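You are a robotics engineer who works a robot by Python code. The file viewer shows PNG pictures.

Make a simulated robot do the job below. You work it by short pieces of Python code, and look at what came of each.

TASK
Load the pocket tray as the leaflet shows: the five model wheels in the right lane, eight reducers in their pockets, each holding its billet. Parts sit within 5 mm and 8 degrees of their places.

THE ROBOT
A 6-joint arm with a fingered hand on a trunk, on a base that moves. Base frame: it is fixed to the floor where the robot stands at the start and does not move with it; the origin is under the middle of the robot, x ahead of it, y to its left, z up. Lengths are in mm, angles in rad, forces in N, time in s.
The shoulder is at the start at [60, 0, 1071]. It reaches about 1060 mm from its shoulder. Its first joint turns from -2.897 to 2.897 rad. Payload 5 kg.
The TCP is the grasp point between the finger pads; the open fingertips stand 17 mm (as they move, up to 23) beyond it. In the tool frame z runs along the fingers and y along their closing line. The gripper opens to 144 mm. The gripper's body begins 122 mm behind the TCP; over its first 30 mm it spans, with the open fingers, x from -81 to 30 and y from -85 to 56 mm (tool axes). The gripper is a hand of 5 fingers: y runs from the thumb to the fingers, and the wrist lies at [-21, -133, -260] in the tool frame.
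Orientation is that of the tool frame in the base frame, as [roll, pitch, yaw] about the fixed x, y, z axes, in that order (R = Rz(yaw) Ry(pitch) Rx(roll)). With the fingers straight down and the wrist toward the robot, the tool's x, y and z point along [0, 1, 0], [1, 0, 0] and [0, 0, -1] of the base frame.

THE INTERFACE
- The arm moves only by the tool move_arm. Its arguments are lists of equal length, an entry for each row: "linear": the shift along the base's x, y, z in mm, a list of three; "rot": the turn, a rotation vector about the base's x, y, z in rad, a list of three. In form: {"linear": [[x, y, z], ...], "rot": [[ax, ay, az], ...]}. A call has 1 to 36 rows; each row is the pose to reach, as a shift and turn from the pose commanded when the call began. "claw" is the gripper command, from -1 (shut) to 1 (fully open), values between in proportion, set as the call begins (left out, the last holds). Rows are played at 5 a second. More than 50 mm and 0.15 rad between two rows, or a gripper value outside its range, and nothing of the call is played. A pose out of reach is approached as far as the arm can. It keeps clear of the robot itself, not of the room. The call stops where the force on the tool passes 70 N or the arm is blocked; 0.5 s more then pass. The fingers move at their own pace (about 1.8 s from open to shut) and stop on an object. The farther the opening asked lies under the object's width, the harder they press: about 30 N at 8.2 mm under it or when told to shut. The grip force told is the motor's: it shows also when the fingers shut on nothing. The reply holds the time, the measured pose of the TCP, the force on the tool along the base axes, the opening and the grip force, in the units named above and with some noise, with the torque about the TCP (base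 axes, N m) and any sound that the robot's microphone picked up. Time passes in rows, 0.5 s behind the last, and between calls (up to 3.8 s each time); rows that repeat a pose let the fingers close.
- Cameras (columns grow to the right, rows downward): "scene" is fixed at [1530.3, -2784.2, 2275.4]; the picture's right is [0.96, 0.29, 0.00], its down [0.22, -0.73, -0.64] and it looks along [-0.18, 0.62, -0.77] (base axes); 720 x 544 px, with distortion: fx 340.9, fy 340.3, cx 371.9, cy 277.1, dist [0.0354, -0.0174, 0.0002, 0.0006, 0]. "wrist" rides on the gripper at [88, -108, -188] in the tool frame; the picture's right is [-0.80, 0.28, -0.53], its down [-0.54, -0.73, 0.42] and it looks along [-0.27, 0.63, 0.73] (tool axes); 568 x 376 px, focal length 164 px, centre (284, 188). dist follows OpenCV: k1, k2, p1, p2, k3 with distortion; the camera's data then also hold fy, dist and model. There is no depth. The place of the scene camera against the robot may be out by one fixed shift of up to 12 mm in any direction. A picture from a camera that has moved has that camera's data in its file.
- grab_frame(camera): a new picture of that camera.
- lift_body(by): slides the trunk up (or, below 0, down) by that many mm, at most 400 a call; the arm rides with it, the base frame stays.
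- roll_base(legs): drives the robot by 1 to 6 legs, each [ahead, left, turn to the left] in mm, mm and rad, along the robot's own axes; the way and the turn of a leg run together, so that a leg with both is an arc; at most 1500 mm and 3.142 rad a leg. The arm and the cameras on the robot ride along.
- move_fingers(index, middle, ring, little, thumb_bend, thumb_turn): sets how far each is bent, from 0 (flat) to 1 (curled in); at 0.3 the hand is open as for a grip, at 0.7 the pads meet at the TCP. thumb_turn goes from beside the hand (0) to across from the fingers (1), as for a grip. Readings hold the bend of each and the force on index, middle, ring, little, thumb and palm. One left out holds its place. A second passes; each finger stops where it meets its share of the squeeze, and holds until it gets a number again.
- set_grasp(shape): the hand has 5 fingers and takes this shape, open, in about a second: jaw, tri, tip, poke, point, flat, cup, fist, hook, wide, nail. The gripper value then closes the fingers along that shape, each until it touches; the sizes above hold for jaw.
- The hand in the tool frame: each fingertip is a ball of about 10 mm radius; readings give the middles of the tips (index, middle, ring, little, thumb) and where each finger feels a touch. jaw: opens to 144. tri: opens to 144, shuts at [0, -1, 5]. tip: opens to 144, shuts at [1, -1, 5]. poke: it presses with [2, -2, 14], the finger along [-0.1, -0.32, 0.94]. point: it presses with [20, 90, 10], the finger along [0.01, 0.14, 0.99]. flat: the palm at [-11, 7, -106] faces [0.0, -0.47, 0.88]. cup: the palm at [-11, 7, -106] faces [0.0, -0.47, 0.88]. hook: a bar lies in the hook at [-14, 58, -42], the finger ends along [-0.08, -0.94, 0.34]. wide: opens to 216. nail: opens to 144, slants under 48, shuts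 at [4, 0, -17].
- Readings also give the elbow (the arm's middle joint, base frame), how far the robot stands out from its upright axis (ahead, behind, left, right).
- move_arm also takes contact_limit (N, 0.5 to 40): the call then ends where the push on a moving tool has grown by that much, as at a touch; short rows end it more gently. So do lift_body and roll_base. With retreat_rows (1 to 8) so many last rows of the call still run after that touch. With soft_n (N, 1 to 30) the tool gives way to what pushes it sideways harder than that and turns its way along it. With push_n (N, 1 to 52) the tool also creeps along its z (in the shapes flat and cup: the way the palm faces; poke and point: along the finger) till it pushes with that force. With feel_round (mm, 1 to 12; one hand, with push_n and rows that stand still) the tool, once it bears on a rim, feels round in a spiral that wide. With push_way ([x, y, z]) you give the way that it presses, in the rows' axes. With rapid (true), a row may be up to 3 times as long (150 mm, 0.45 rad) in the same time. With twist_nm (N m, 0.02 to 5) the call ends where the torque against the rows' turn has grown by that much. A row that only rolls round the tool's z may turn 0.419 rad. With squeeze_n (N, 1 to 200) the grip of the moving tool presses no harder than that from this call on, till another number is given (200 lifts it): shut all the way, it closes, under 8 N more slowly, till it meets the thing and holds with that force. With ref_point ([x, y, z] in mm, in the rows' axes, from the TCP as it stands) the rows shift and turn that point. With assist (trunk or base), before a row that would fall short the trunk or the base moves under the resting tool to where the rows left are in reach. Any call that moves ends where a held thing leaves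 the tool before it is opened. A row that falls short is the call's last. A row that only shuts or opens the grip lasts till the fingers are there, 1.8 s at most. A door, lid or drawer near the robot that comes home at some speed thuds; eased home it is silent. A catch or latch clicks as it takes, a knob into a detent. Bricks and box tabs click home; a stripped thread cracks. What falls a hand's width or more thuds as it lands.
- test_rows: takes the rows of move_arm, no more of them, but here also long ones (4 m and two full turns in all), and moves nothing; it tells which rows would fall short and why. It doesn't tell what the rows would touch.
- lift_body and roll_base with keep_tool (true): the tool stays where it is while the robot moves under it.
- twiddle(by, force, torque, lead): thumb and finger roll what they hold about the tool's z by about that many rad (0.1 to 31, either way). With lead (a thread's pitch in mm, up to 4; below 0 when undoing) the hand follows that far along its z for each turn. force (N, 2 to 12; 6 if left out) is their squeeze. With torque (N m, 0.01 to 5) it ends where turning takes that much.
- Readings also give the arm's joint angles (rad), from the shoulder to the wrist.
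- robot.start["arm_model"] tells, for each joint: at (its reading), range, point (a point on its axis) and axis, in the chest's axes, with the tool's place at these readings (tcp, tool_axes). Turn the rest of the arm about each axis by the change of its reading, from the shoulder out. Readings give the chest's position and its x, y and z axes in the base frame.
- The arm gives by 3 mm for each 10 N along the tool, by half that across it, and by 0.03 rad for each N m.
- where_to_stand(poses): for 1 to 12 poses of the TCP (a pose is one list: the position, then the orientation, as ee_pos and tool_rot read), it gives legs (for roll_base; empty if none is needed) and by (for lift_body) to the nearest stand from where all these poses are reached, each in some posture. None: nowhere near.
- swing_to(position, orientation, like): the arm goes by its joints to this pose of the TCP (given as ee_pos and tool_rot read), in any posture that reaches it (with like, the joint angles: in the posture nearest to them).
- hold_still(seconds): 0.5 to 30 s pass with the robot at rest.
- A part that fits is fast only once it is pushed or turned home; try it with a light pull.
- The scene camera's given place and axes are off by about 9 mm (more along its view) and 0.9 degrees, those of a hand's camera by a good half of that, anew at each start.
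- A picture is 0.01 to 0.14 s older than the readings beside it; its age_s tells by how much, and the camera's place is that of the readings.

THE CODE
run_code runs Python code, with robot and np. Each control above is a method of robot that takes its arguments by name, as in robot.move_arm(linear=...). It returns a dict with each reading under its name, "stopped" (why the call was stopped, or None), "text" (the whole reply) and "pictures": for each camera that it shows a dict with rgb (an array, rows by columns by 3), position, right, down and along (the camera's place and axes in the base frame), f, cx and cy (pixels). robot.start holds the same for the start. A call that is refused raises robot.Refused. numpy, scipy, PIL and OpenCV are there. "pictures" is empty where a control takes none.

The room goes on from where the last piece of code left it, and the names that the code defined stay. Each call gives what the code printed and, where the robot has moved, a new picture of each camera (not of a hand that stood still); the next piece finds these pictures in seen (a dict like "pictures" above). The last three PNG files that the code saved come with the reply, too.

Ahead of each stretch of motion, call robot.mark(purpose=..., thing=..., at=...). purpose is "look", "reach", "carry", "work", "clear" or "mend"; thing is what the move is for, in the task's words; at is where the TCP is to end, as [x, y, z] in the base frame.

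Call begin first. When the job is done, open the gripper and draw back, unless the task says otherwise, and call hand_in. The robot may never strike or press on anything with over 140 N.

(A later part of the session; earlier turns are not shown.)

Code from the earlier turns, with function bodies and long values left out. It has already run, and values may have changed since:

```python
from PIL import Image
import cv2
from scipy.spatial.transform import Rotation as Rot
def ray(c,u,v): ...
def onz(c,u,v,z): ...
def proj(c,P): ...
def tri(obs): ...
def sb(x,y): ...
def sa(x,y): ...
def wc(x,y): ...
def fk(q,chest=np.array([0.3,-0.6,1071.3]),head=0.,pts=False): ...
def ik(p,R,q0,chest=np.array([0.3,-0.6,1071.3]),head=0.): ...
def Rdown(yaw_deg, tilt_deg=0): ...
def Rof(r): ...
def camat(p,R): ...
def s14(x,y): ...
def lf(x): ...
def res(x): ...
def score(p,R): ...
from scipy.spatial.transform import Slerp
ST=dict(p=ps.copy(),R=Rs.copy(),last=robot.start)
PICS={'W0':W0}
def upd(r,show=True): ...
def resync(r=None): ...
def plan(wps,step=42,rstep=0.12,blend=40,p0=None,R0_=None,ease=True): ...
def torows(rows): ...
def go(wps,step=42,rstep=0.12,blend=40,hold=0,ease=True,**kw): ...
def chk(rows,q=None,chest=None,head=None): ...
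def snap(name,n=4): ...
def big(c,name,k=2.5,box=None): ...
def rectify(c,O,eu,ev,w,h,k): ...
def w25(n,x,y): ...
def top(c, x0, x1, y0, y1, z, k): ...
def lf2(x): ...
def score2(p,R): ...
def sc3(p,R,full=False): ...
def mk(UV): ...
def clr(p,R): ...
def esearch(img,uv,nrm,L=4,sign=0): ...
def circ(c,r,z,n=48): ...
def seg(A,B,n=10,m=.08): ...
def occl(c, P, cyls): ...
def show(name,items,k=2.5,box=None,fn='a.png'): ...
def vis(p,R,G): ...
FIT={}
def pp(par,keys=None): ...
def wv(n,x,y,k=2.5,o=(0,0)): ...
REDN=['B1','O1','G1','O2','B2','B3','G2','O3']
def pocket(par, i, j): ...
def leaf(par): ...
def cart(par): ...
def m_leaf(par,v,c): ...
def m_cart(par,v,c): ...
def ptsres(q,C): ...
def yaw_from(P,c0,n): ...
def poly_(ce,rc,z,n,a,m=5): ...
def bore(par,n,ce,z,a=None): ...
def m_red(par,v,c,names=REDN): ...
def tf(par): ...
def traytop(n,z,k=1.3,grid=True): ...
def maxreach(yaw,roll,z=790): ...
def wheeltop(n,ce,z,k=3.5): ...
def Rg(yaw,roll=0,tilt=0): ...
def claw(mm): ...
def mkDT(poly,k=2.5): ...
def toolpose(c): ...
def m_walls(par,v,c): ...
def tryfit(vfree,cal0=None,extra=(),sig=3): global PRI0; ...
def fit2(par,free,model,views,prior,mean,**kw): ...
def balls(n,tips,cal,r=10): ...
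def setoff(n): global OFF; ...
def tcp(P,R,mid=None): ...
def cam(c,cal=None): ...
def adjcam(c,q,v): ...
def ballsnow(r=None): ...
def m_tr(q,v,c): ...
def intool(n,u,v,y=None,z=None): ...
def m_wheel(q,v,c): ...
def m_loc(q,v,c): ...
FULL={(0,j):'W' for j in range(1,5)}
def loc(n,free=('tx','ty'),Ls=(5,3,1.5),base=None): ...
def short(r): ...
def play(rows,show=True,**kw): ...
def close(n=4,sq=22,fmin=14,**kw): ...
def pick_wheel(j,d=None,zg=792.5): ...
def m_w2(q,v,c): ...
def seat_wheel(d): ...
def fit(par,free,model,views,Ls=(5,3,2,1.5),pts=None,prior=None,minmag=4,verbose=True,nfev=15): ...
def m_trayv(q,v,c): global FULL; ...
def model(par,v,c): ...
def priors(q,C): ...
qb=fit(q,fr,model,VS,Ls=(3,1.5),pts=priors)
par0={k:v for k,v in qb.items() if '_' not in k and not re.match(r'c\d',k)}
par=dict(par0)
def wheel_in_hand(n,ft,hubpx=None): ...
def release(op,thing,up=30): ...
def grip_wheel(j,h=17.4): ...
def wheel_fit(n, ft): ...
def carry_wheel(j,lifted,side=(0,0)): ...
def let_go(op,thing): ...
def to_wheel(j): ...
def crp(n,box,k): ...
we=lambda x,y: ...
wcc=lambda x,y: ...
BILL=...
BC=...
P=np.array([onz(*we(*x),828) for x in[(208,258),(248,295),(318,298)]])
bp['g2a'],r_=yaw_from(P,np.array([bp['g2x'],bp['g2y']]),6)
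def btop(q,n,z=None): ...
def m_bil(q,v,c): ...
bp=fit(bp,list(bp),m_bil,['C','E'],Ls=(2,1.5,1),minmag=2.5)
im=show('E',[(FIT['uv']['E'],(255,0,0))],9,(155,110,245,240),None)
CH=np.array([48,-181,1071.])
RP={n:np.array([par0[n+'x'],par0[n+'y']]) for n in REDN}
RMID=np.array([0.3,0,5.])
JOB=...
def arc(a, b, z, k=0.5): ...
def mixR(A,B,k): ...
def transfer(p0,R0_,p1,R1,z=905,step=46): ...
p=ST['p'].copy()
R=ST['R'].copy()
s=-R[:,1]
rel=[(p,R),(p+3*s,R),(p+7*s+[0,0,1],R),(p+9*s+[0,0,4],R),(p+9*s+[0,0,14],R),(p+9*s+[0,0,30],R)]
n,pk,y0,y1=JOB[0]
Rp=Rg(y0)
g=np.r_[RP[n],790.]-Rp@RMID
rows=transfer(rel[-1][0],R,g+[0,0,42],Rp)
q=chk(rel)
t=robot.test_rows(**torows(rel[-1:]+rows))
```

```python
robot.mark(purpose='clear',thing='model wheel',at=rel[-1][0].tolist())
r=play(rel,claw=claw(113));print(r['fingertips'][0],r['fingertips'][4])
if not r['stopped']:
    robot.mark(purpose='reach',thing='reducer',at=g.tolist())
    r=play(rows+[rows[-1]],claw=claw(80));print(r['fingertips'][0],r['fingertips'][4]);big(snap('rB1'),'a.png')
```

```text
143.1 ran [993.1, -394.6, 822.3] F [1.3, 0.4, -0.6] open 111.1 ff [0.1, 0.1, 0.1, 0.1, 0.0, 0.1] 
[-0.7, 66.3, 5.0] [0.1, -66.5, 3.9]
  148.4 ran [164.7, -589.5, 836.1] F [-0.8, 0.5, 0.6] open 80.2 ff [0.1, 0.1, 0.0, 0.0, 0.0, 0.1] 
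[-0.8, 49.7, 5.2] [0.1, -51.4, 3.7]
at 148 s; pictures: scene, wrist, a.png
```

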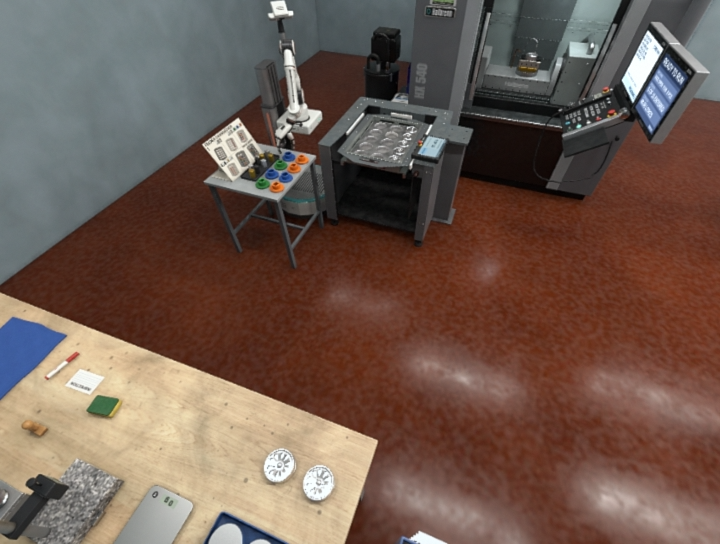

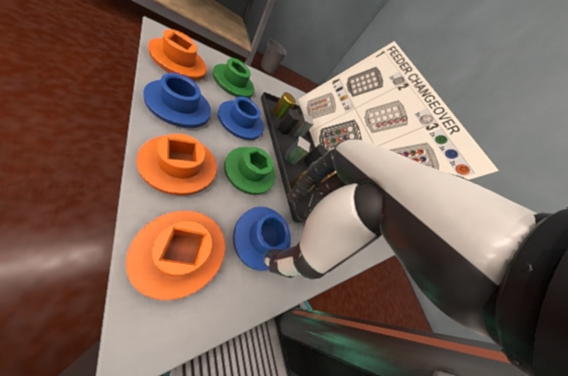

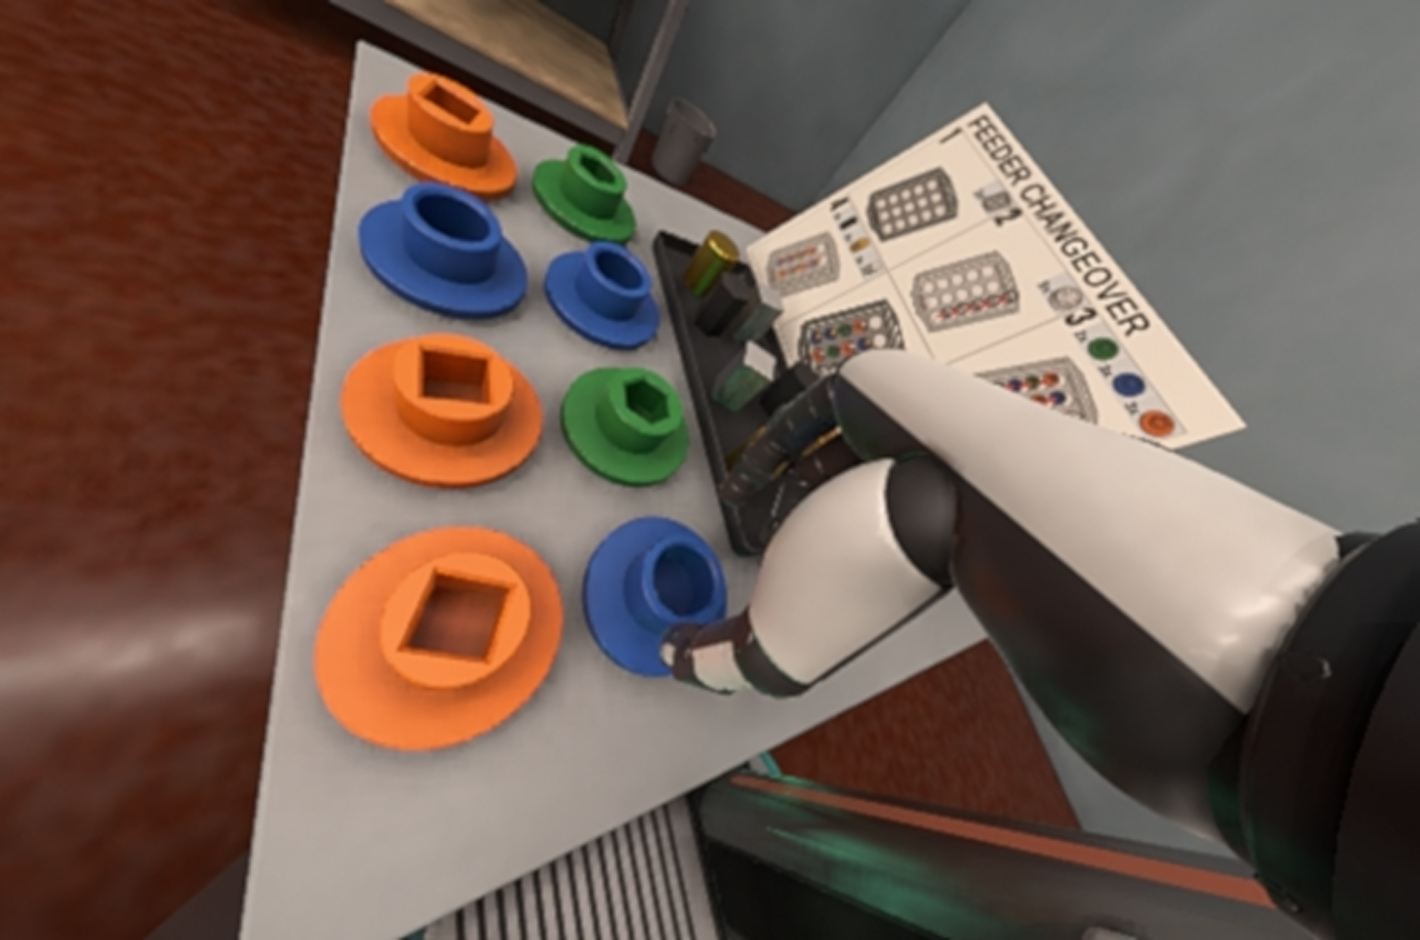

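```python
DT80=mkDT([(656,650),(670,622),(745,610),(762,545),(720,505),(728,470),(770,410),(830,368),(860,345),(920,345),(1340,530),(1420,515),(1420,940),(1230,900),(1050,735),(940,600),(800,702),(715,698),(668,680)])
PICS['rB1']['DT']=DT80
def sync(n):
    p_,R_=toolpose(PICS[n]);m=(p_+ST['last']['ee_pos'])/2;print('cmd-meas',ST['p']-m,'rot',Rot.from_matrix(ST['R']@Rof(ST['last']).T).as_rotvec()*1e3)
    ST['p']=ST['p']*.2+m*.8;ST['R']=mixR(ST['R'],mixR(R_,Rof(ST['last']),.5),.7)
rp={k:v for k,v in par0.items() if k[0] in'BOG' or k in('cz','fr','ft','br','bh','rB','rO','rG')};rp.update(rB1_x=0.,rB1_y=0.,rB1_z=0.,rB1_a=0.,rB1_b=0.,rB1_c=0.)
rp=fit(rp,['rB1_x','rB1_y','rB1_c'],m_red,['rB1'],Ls=(4,2))
rp=fit(rp,[k for k in rp if k!='cz'],m_red,['rB1','A','B','E'],Ls=(2,1.5,1.2),prior={'rB1_z':1,'rB1_a':2,'rB1_b':2});pp(rp)
show('rB1',[(FIT['uv']['rB1'],(255,255,255))],5,(120,20,310,310),'a.png');
```

```text
{'rB1': (516, 0.18)}
{'rB1': (518, 0.14), 'A': (116, 0.1), 'B': (507, 0.12), 'E': (513, 0.15)}
{'cz': 760.22, 'fr': 51.86, 'ft': 9.99, 'br': 28.55, 'bh': 40.79, 'B1x': 165.24, 'B1y': -584.02, 'O1x': 283.04, 'O1y': -592.17, 'G1x': 156.1, 'G1y': -713.85, 'O2x': 274.03, 'O2y': -722.1, 'B2x': 147.18, 'B2y': -843.62, 'B3x': 264.95, 'B3y': -851.85, 'G2x': 138.07, 'G2y': -973.79, 'O3x': 255.82, 'O3y': -981.8, 'O1a': 19.95, 'O2a': 41.64, 'O3a': 21.53, 'G1a': -38.08, 'G2a': -45.88, 'rB': 21.08, 'rO': 22.56, 'rG': 19.51, 'rB1_x': -2.23, 'rB1_y': -0.78, 'rB1_z': -0.04, 'rB1_a': -2.46, 'rB1_b': -1.75, 'rB1_c': -0.57}
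at 148 s; pictures: a.png
```

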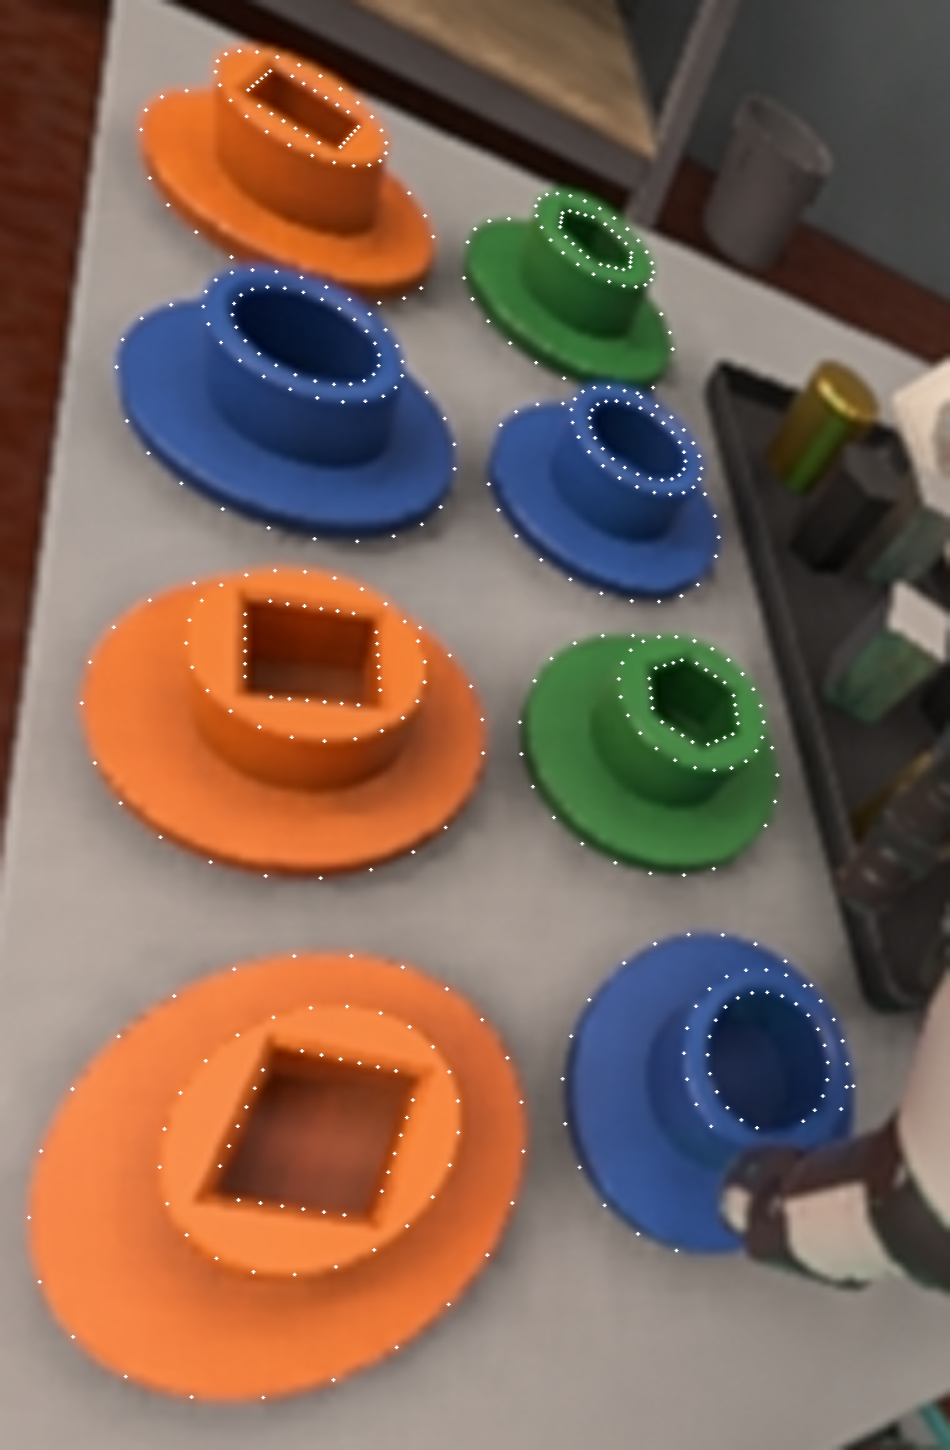

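```python
RG={k:rp[k] for k in('cz','fr','ft','br','bh','rB','rO','rG')};RA={n:rp.get(n+'a',0.) for n in REDN};RP={n:np.array([rp[n+'x']+1.5,rp[n+'y']]) for n in REDN}
def loc_red(v,n):
    q=dict(RG);q.update({n+'x':RP[n][0],n+'y':RP[n][1],n+'a':RA[n]})
    mod=lambda q,v,c:m_red(q,v,c,[n])
    q=fit(q,[n+'x',n+'y'],mod,[v],Ls=(5,3),verbose=False)
    q=fit(q,[n+'x',n+'y']+([n+'a'] if n[0]!='B' else []),mod,[v],Ls=(1.5,1.2));return np.array([q[n+'x'],q[n+'y']]),q[n+'a']
def pick_red(k):
    n,pk,y0,y1=JOB[k];v='r'+n;sync(v);P,a=loc_red(v,n);p_,R_=toolpose(PICS[v]);R=Rg(y0)
    g=ST['p']+(np.r_[P,790.]-R@RMID-p_);print(P,a,'move',g-ST['p'])
    rows=plan([(g+[0,0,24],R),(g,R)],step=14,blend=5)
    r=play(rows)
    r=play([(g,R)]*3,claw=-1,squeeze_n=20)
    if min(r['finger forces'][0],r['finger forces'][4])<14: r=play([(g,R)]*3)
    print(r['fingertips'][0],r['fingertips'][4])
    if not 45<r['opening']<60 or min(r['finger forces'][0],r['finger forces'][4])<14: print('bad grip');return None
    if y1 is None:
        per,ta=(90,45) if n[0]=='O' else (60,30);dl=(par['tyaw']+ta-a)%per
        if dl<50: dl+=per
        y1=y0+dl
    Rq=Rg(y1);ft=np.array(r['fingertips']);m=np.array([0.3,(ft[0,1]+ft[4,1])/2+.4,5.])
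    hov=np.r_[pocket(par,*pk),par['tz']+8+29.8]-Rq@m
    up=[(g+[0,0,z],R) for z in(4,14,32)];dn=[(hov+[0,0,z],Rq) for z in(10,3,0,0,0)]
    rows=up+transfer(up[-1][0],R,hov+[0,0,24],Rq,z=918)+dn;chk(rows)
    robot.mark(purpose='carry',thing='reducer',at=(hov-[0,0,28]).tolist())
    r=play(rows);print('yaw',y1,r['fingertips'][0],r['fingertips'][4]);c=snap('p'+n,6);return y1
y1=pick_red(0);big(PICS['pB1'],'a.png');big(PICS['pB1'],'b.png',9,(225,170,345,290))
```

```text
cmd-meas [0.2 4.7 1.5] rot [ 4.  -0.8 -1.1]
{'rB1': (56, 0.17)}
[ 167.1 -582.8] 0.0 move [  2.3   4.9 -40. ]
  149.7 ran [166.6, -580.3, 796.0] F [0.7, 0.5, 1.2] open 80.2 ff [0.0, 0.0, 0.1, 0.0, 0.1, 0.0] 
  152.0 ran [166.5, -580.3, 795.8] F [0.3, -0.1, 0.9] open 52.8 ff [17.9, 0.0, 0.0, 0.0, 17.9, 0.0] [[1.1, 29.7, 5.0], None, None, None, [1.2, -28.0, 4.5]]
[0.6, 36.6, 4.5] [-0.7, -36.0, 4.3]
err 0.0 maxdq 0.20 end [ 0.2  0.5  0.   1.9 -1.3  0.5  1.6] min [ 0.2 -0.1  0.   1.9 -1.5  0.5  1.3] max [ 1.1  0.5  0.   2.5 -1.1  0.9  2.2]
  157.3 ran [700.9, -369.5, 815.2] F [0.1, -0.4, -1.8] open 52.7 ff [17.2, 0.0, 0.0, 0.0, 17.2, 0.1] [[1.2, 30.7, 5.3], None, None, None, [1.2, -28.3, 3.9]]
yaw -52 [0.6, 36.6, 4.5] [-0.7, -36.0, 4.3]
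at 157 s; pictures: scene, wrist, a.png, b.png
```

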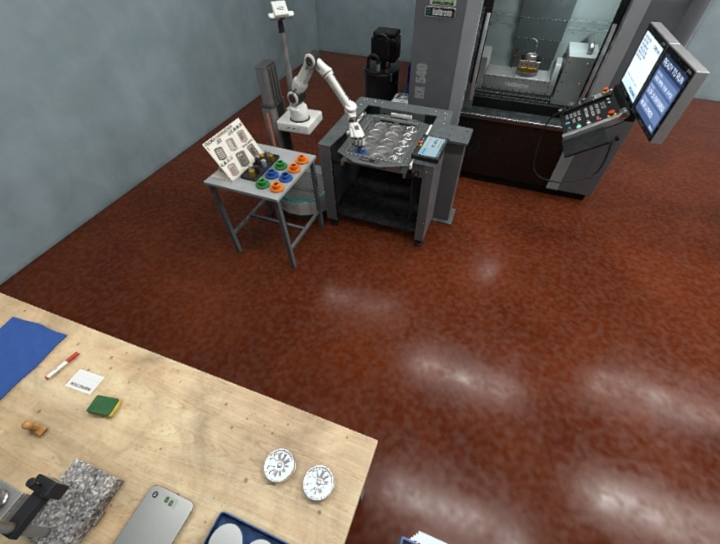

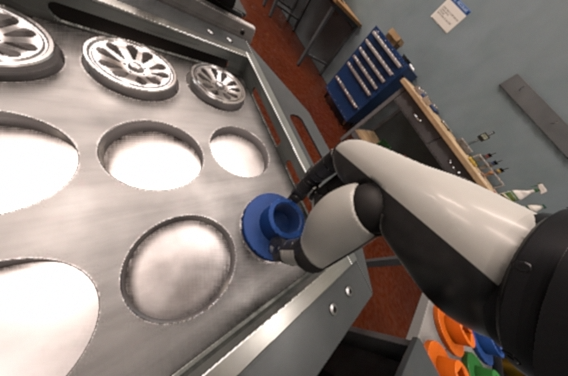

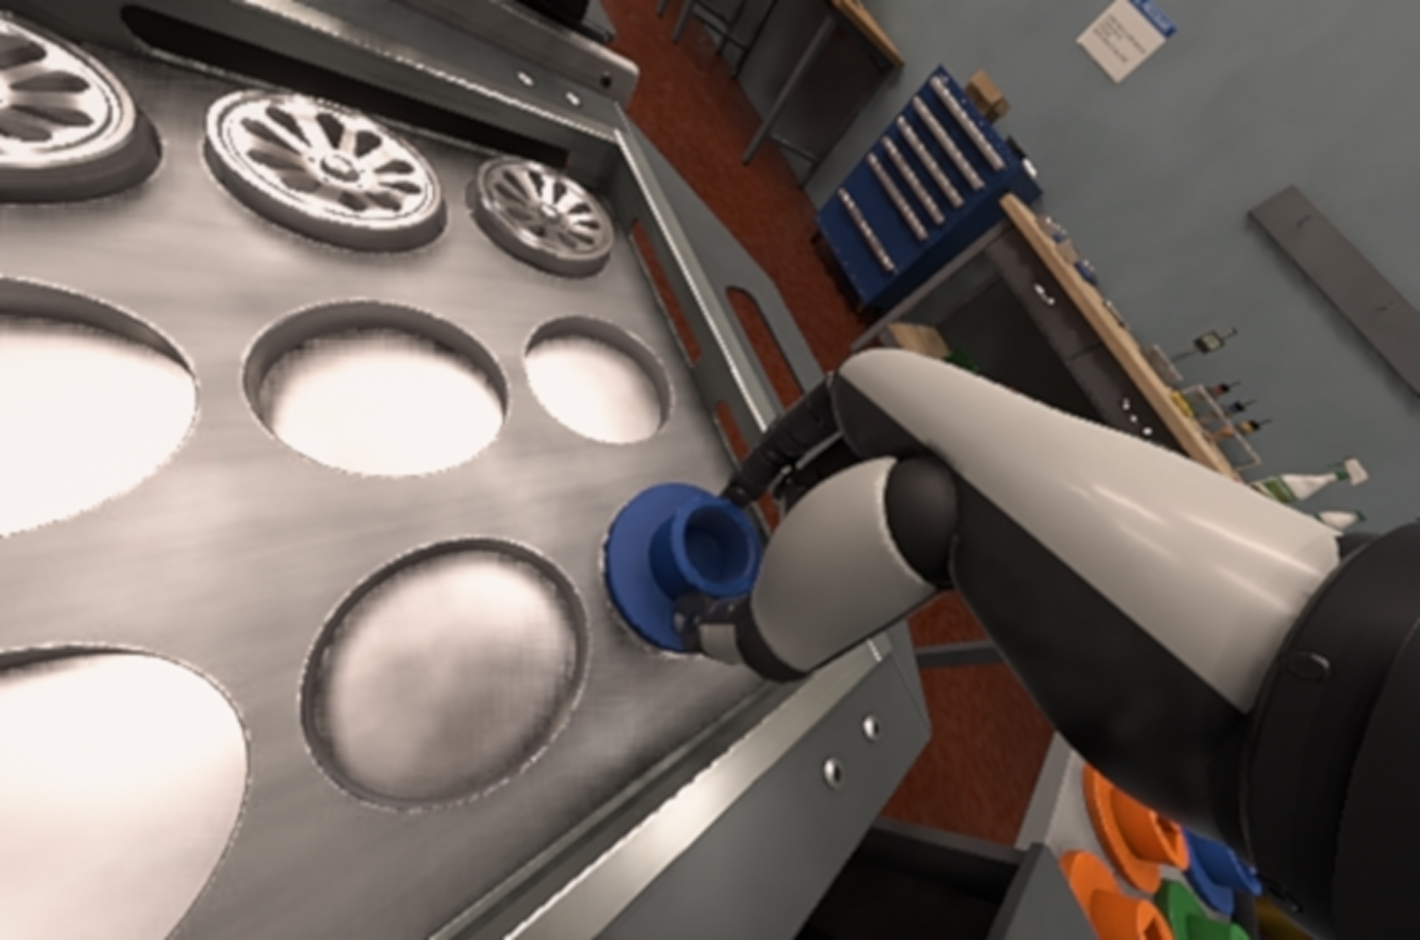

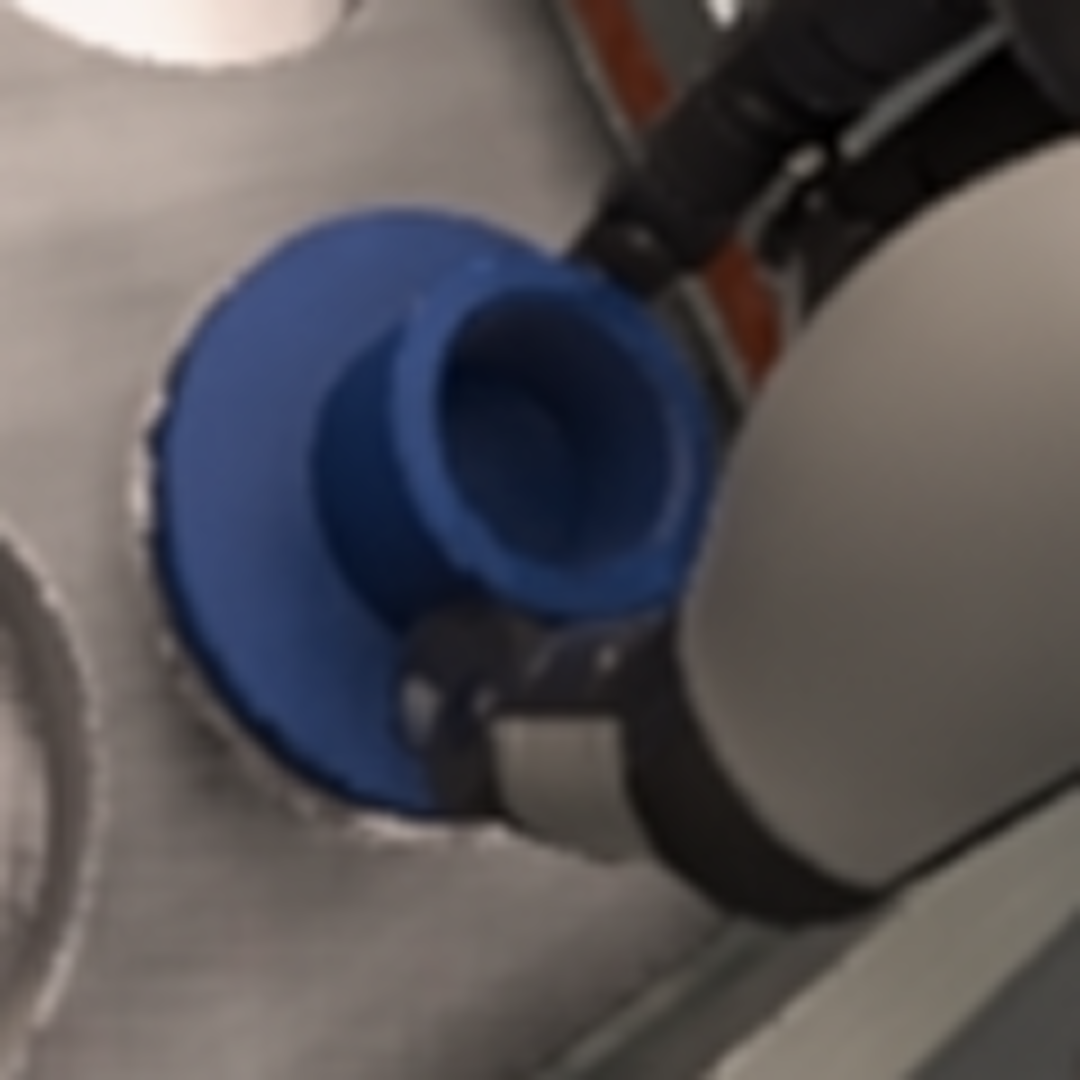

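```python
hp=[(395,680),(405,625),(450,598),(560,620),(680,612),(715,480),(770,370),(700,320),(650,305),(570,262),(600,200),(760,0)]
hp=[((225+x/9)*2.5,(170+y/9)*2.5) for x,y in hp]
DT55=mkDT(hp+[(830,368),(860,345),(920,345),(1340,530),(1420,515),(1420,940),(1230,900),(1050,735),(940,600),(800,684),(770,682),(725,667),(682,652)])
fl=[(130,500),(160,370),(250,240),(400,195),(560,245),(700,330),(700,600),(600,870),(380,850),(220,760)]
DT55T=np.minimum(DT55,mkDT([((225+x/9)*2.5,(170+y/9)*2.5) for x,y in fl]))
def held_red(v,n,ft,a0=0.):
    c=PICS[v];p_,R_=toolpose(c);ym=(ft[0][1]+ft[4][1])/2+.4
    def geo(q):
        B=Rot.from_rotvec(np.radians([q['ra'],q['rb'],0])).as_matrix();top=p_+R_@np.array([q['x'],q['y'],q['z']]);return top,B
    def m(q,v,cc):
        top,B=geo(q);o=[]
        for r,z,mode in[(RG['fr'],RG['ft']-RG['bh'],'far'),(RG['fr'],1-RG['bh'],'near'),(RG['br'],0,'top')]:
            P,T=circ((0,0),r,z,48);P=top+P@B.T;T=T@B.T;ok=True
            if cc is not None:
                nn=np.c_[T[:,1],-T[:,0]];d=cc['position'][:2]-P[:,:2];fac=(nn*d).sum(1)/np.linalg.norm(d,axis=1)
                ok=~occl(cc,P,[(top[0],top[1],RG['br']+2.5,top[2]-31,top[2])]) if mode!='top' else np.ones(len(P),bool)
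                if mode=='far': ok&=fac<0
                if mode=='near': ok&=fac>.1
            o.append((P,T,ok,.5 if mode=='top' else 1.))
        P,T=bore(RG,n,(0,0),0,q['a']);o.append((top+P@B.T,T@B.T,True,.8));return o
    s=c.get('DT');c['DT']=DT55
    q=dict(x=0.3,y=ym,z=-5.8,ra=0.,rb=0.,a=a0);fr=['x','y','z','ra','rb']+(['a'] if n[0]!='B' else [])
    q=fit2(q,fr,m,[v],dict(y=1.,z=1.,ra=1,rb=1),dict(y=ym,z=-5.8),Ls=(3,1.5,1.2),minmag=3);pp(q);c['DT']=s
    top,B=geo(q);return top+B@[0,0,-RG['bh']],q['a']
def aim_red(k,y1):
    n,pk,y0,_=JOB[k];v='p'+n;c=PICS[v];c['DT']=DT55T;ft=ST['last']['fingertips']
    q=loc(v,('tx','ty','tz'),Ls=(4,2));q=loc(v,base=dict(q,tz=(q['tz']+par['tz'])/2),Ls=(1.5,1.2));uv=FIT['uv'][v]
    W,a=held_red(v,n,ft,RA[n]+y1-y0);d=pocket(q,*pk)-W[:2];da=0.
    if n[0]!='B':
        per,ta=(90,45) if n[0]=='O' else (60,30);da=(par['tyaw']+ta-a+per/2)%per-per/2
    print('bottom',W,'d',d,'da',da,'gap',W[2]-q['tz'])
    show(v,[(uv,(255,0,0)),(FIT['uv'][v],(0,255,0)),(proj(cam(c),circ(pocket(q,*pk),q['pr'],q['tz'])[0]),(255,255,0))],6,(150,120,345,300),'a.png')
    return d,da,W[2]-q['tz']
d,da,gap=aim_red(0,y1)
```

```text
{'pB1': (140, 0.38)}
{'tx': 864.38, 'ty': -138.34, 'tz': 773.07}
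{'pB1': (140, 0.39)}
{'tx': 864.21, 'ty': -138.32}
{'pB1': (76, 0.16)}
{'x': 4.44, 'y': 3.52, 'z': -6.52, 'ra': -1.12, 'rb': 2.18, 'a': 78.0}
bottom [ 702.9 -370.4  780.8] d [-0.6 -4.1] da 0.0 gap 7.195903625478309
at 157 s; pictures: a.png
```

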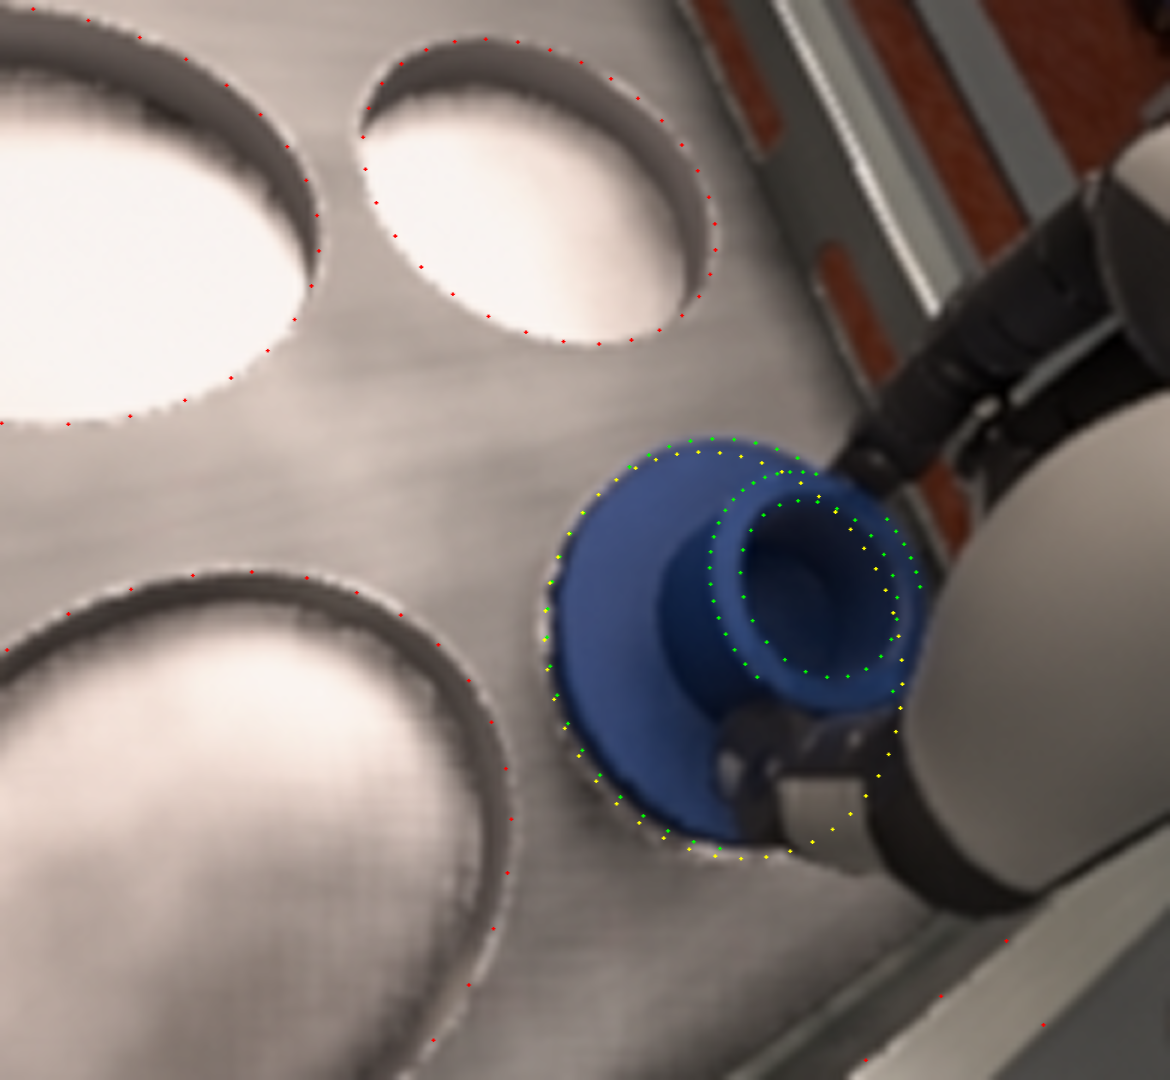

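```python
def seat_red(d,da,gap,lim=7):
    R0_=ST['R'].copy();R=Rot.from_euler('z',np.radians(da)).as_matrix()@R0_;p=ST['p']+np.r_[d,0]
    rows=[(p+[0,0,-min(2,gap-4)],R)]*2;rows+=plan([(p+[0,0,-gap-24],R)],step=4.6,ease=False,p0=rows[0][0],R0_=R)
    z0=ST['last']['ee_pos'][2];r=play(rows,contact_limit=lim);print('sank',z0-r['ee_pos'][2]-gap,r['ft_torque']);return r
r=seat_red(d,da,gap);c=snap('sB1');big(c,'b.png',9,(225,170,345,290))
```

```text
159.5 ran [700.1, -374.9, 788.2] F [0.1, -1.4, 2.2] open 52.0 ff [18.5, 0.0, 0.1, 0.0, 17.6, 0.1] [[2.0, 30.7, 5.4], None, None, None, [2.3, -26.6, 3.7]]
sank 19.80409637452169 [0.0, 0.0, -0.01]
at 160 s; pictures: scene, wrist, b.png
```

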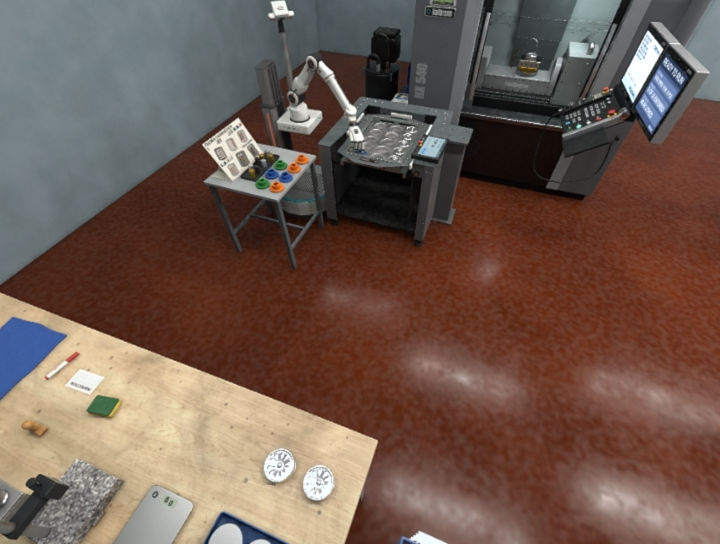

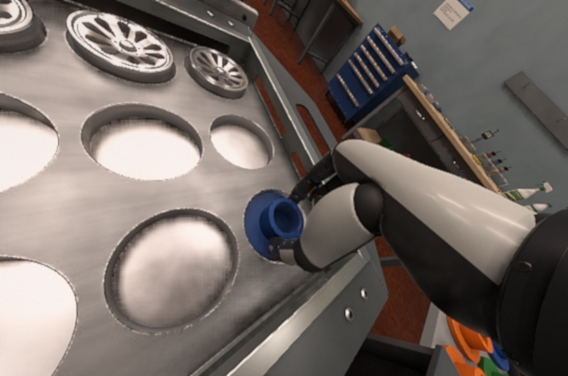

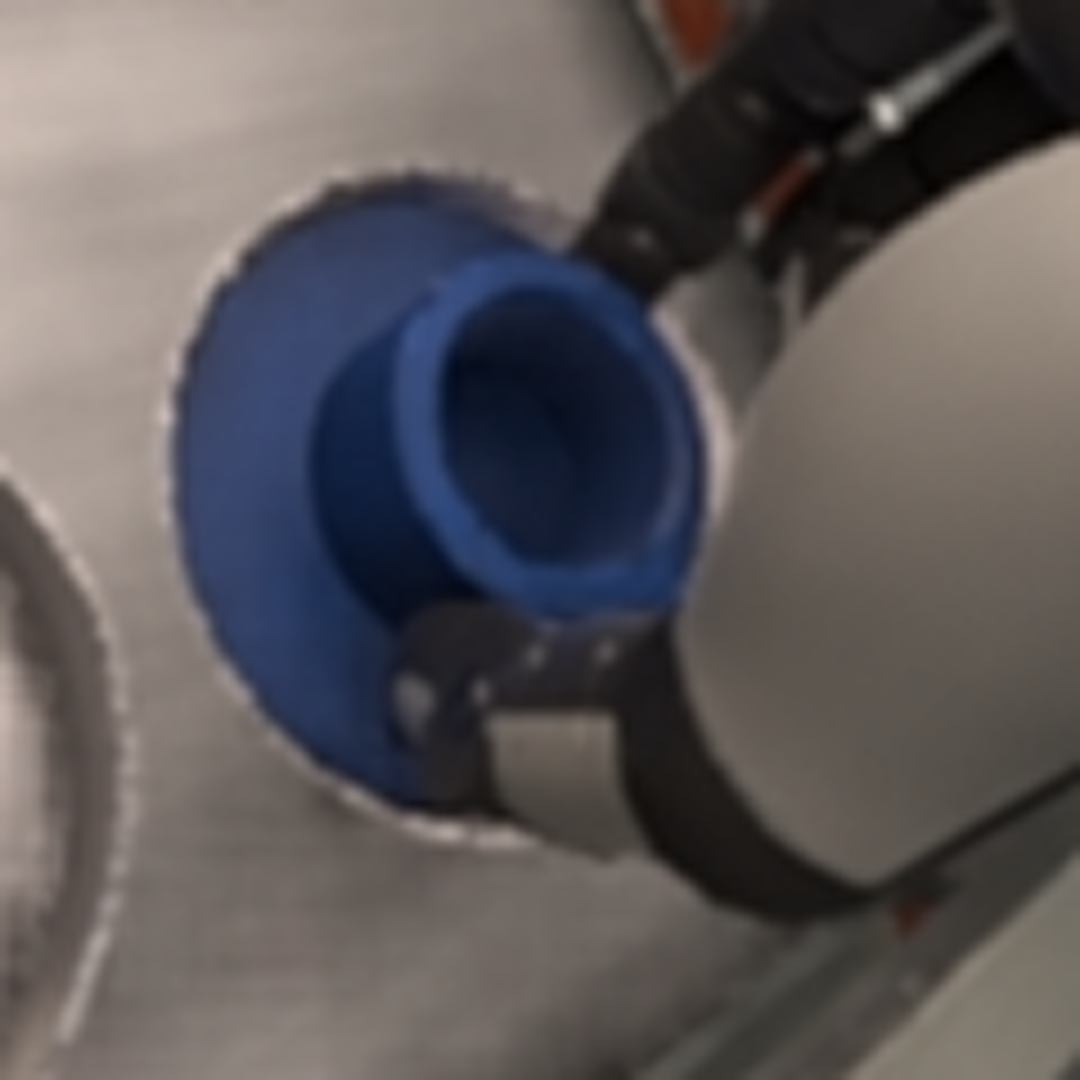

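```python
def leave(thing,op,up=(6,20,40)):
    p=ST['p'].copy();R=ST['R'].copy();robot.mark(purpose='clear',thing=thing,at=(p+[0,0,up[-1]]).tolist())
    rows=[(p,R)]*3+[(p+[0,0,z],R) for z in up]
    return rows
def go_red(k):
    n,pk,y0,y1=JOB[k];Rp=Rg(y0);g=np.r_[RP[n],790.]-Rp@RMID
    rel=leave('reducer',80);r=play(rel,claw=claw(80))
    if r['stopped']: return False
    rows=transfer(ST['p'].copy(),ST['R'].copy(),g+[0,0,42],Rp,z=900);chk(rows)
    robot.mark(purpose='reach',thing='reducer',at=g.tolist())
    r=play(rows+[rows[-1]]);snap('r'+n)['DT']=DT80;return not r['stopped']
FULL[(0,1)]='R'
if go_red(1):
    y1=pick_red(1)
    if y1 is not None: d,da,gap=aim_red(1,y1)
```

```text
164.7 ran [701.3, -374.1, 825.8] F [0.0, -0.2, -0.7] open 78.8 ff [0.0, 0.0, 0.0, 0.0, 0.0, 0.0] 
err 0.0 maxdq 0.10 end [ 1.1  0.4  0.   2.  -1.2  0.8  1.7] min [ 0.2  0.2  0.   1.9 -1.2  0.5  1.4] max [ 1.1  0.4  0.   2.1 -1.1  0.8  1.7]
  168.7 ran [274.2, -719.0, 838.6] F [-0.7, 0.0, 0.4] open 79.2 ff [0.1, 0.1, 0.1, 0.0, 0.0, 0.0] 
cmd-meas [ 1.8 -2.9 -2.1] rot [-6.4 -2.8  3.1]
{'rO2': (63, 0.14)}
[ 274.2 -721. ] 40.52636505978923 move [  1.2  -1.8 -44.5]
  170.1 ran [277.1, -718.9, 793.6] F [0.3, -0.3, -1.6] open 79.2 ff [0.1, 0.0, 0.0, 0.0, 0.1, 0.1] 
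  172.4 ran [277.0, -718.9, 793.2] F [0.6, -1.3, 0.0] open 52.4 ff [17.7, 0.0, 0.0, 0.0, 17.6, 0.0] [[0.9, 28.0, 4.8], None, None, None, [0.0, -28.2, 3.8]]
[1.4, 34.6, 5.2] [-0.5, -36.8, 3.7]
err 0.0 maxdq 0.13 end [ 0.2  0.8  0.   1.4 -0.7  0.5  0.8] min [ 0.2  0.2  0.   1.4 -1.3  0.5  0.7] max [ 1.1  0.8  0.   2.1 -0.7  0.8  1.9]
  178.3 ran [846.7, -382.1, 816.7] F [-0.2, 0.0, -1.7] open 51.1 ff [18.2, 0.1, 0.0, 0.0, 18.2, 0.1] [[1.2, 27.8, 5.4], None, None, None, [1.4, -27.9, 4.2]]
yaw -34.52636505978923 [1.4, 34.6, 5.2] [0.5, -37.0, 3.9]
{'pO2': (75, 0.19)}
{'tx': 867.34, 'ty': -138.04, 'tz': 773.64}
{'pO2': (75, 0.22)}
{'tx': 867.22, 'ty': -138.02}
{'pO2': (75, 0.12)}
{'x': 2.18, 'y': 2.26, 'z': -7.42, 'ra': -1.06, 'rb': 0.15, 'a': 130.5}
bottom [ 849.7 -383.2  783. ] d [ 0.3 -1. ] da 0.4997743974941784 gap 9.05448082850603
at 178 s; pictures: scene, wrist, a.png
```

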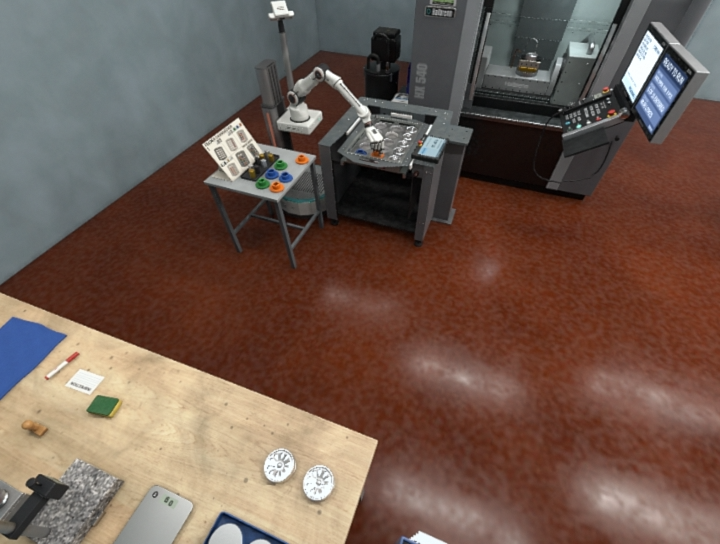

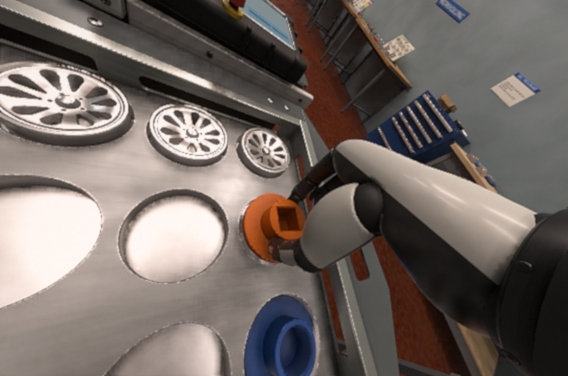

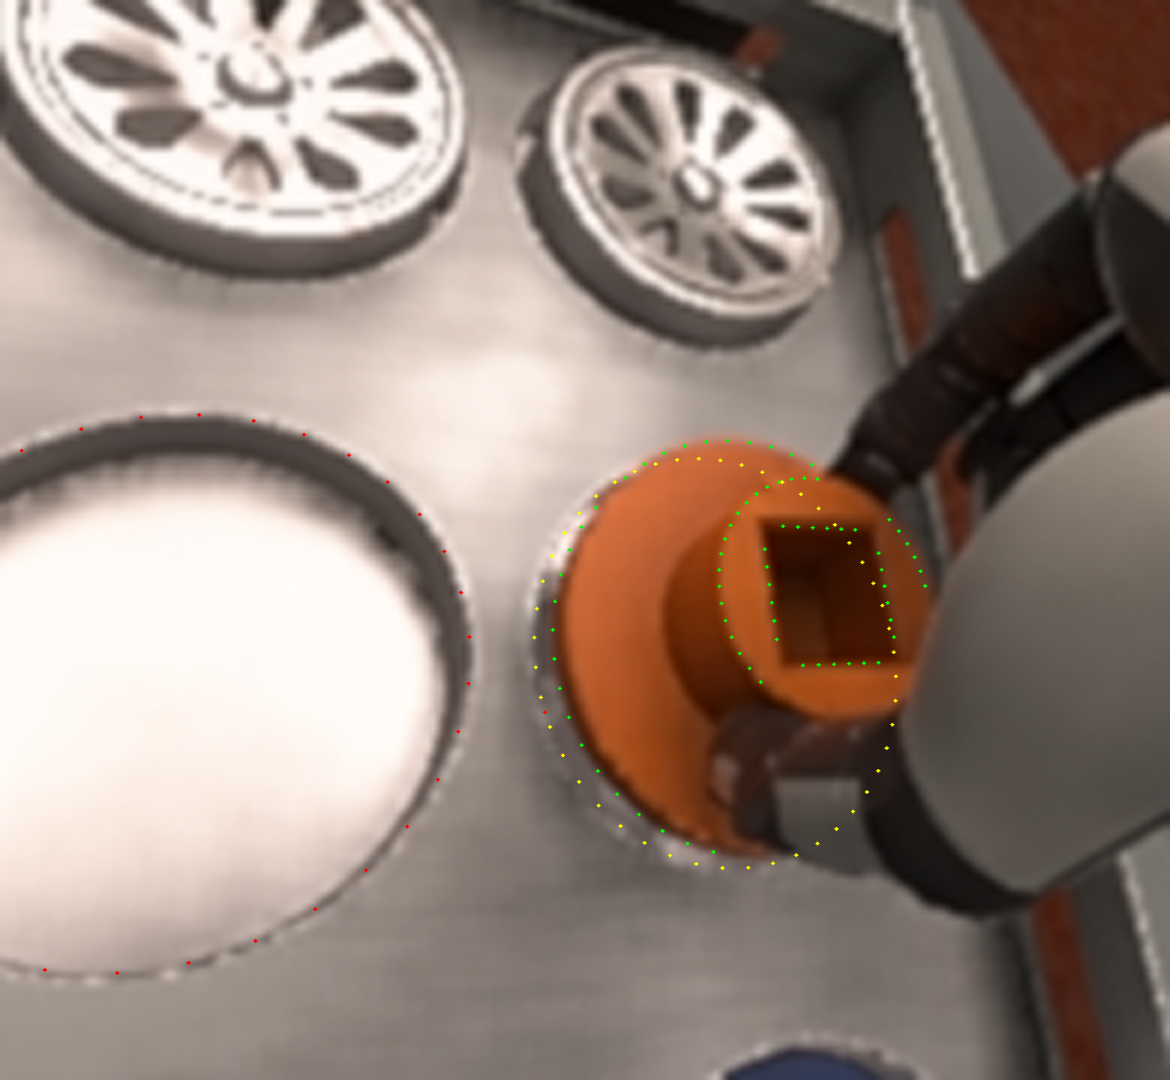

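```python
def seated(r): return r['ee_pos'][2]<792.5
def cycle(k):
    global y1,d,da,gap
    r=seat_red(d,da,gap);snap('s'+JOB[k][0])
    if not seated(r): print('NOT SEATED');return False
    FULL[JOB[k][1]]='R'
    if k==7: return False
    if not go_red(k+1): return False
    y1=pick_red(k+1)
    if y1 is None: return False
    d,da,gap=aim_red(k+1,y1);return np.linalg.norm(d)<7 and abs(da)<6 and 4<gap<14
ok=cycle(1);print(ok)
```

```text
180.4 ran [848.4, -383.3, 786.4] F [-1.0, -1.0, 4.4] open 51.2 ff [18.6, 0.0, 0.0, 0.1, 19.0, 0.0] [[1.1, 28.6, 5.0], None, None, None, [1.0, -27.8, 4.8]]
sank 21.24551917149404 [0.04, 0.07, -0.05]
  185.9 ran [849.8, -383.0, 821.2] F [1.3, 0.2, 1.2] open 77.8 ff [0.0, 0.1, 0.1, 0.0, 0.0, 0.0] 
err 0.0 maxdq 0.10 end [ 1.4  0.6  0.   1.8 -1.1  0.6  1.4] min [ 0.2  0.2  0.   1.4 -1.1  0.5  0.7] max [ 1.4  0.7  0.   2.1 -0.7  0.6  1.4]
  191.2 ran [151.1, -844.6, 833.3] F [-0.1, -1.2, 0.0] open 79.2 ff [0.0, 0.0, 0.1, 0.1, 0.0, 0.0] 
cmd-meas [-1.4  1.2  3.4] rot [ 2.   2.3 -2.6]
{'rB2': (59, 0.15)}
[ 148.9 -844. ] 0.0 move [  0.2   0.9 -38.9]
  192.4 ran [151.0, -841.2, 795.6] F [0.1, -0.1, 0.1] open 79.2 ff [0.0, 0.0, 0.0, 0.0, 0.0, 0.0] 
  194.7 ran [150.9, -841.0, 795.4] F [-0.2, -0.4, 0.2] open 51.5 ff [17.6, 0.0, 0.0, 0.0, 17.8, 0.0] [[-0.2, 27.6, 4.5], None, None, None, [0.9, -29.9, 4.9]]
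[1.3, 34.8, 4.9] [0.2, -37.8, 3.2]
err 0.0 maxdq 0.13 end [-0.   0.5  0.   1.9 -1.3  0.6  1.6] min [-0.   0.1  0.   1.8 -1.3  0.5  1.2] max [ 1.4  0.6  0.   2.2 -1.   0.7  1.6]
  201.7 ran [713.0, -251.7, 816.3] F [-0.3, -0.8, -0.9] open 50.8 ff [17.4, 0.1, 0.0, 0.1, 17.5, 0.0] [[-0.2, 26.9, 4.5], None, None, None, [0.8, -29.4, 3.7]]
yaw -45 [1.3, 34.8, 4.9] [0.2, -37.8, 3.2]
{'pB2': (167, 0.31)}
{'tx': 864.4, 'ty': -138.02, 'tz': 774.61}
{'pB2': (167, 0.3)}
{'tx': 864.49, 'ty': -137.99}
{'pB2': (72, 0.14)}
{'x': 1.15, 'y': 1.05, 'z': -5.1, 'ra': -1.76, 'rb': 1.13, 'a': 75.0}
bottom [ 710.8 -251.6  782.1] d [0.4 0.6] da 0.0 gap 7.7359256212196215
True
at 202 s; pictures: scene, wrist, a.png
```

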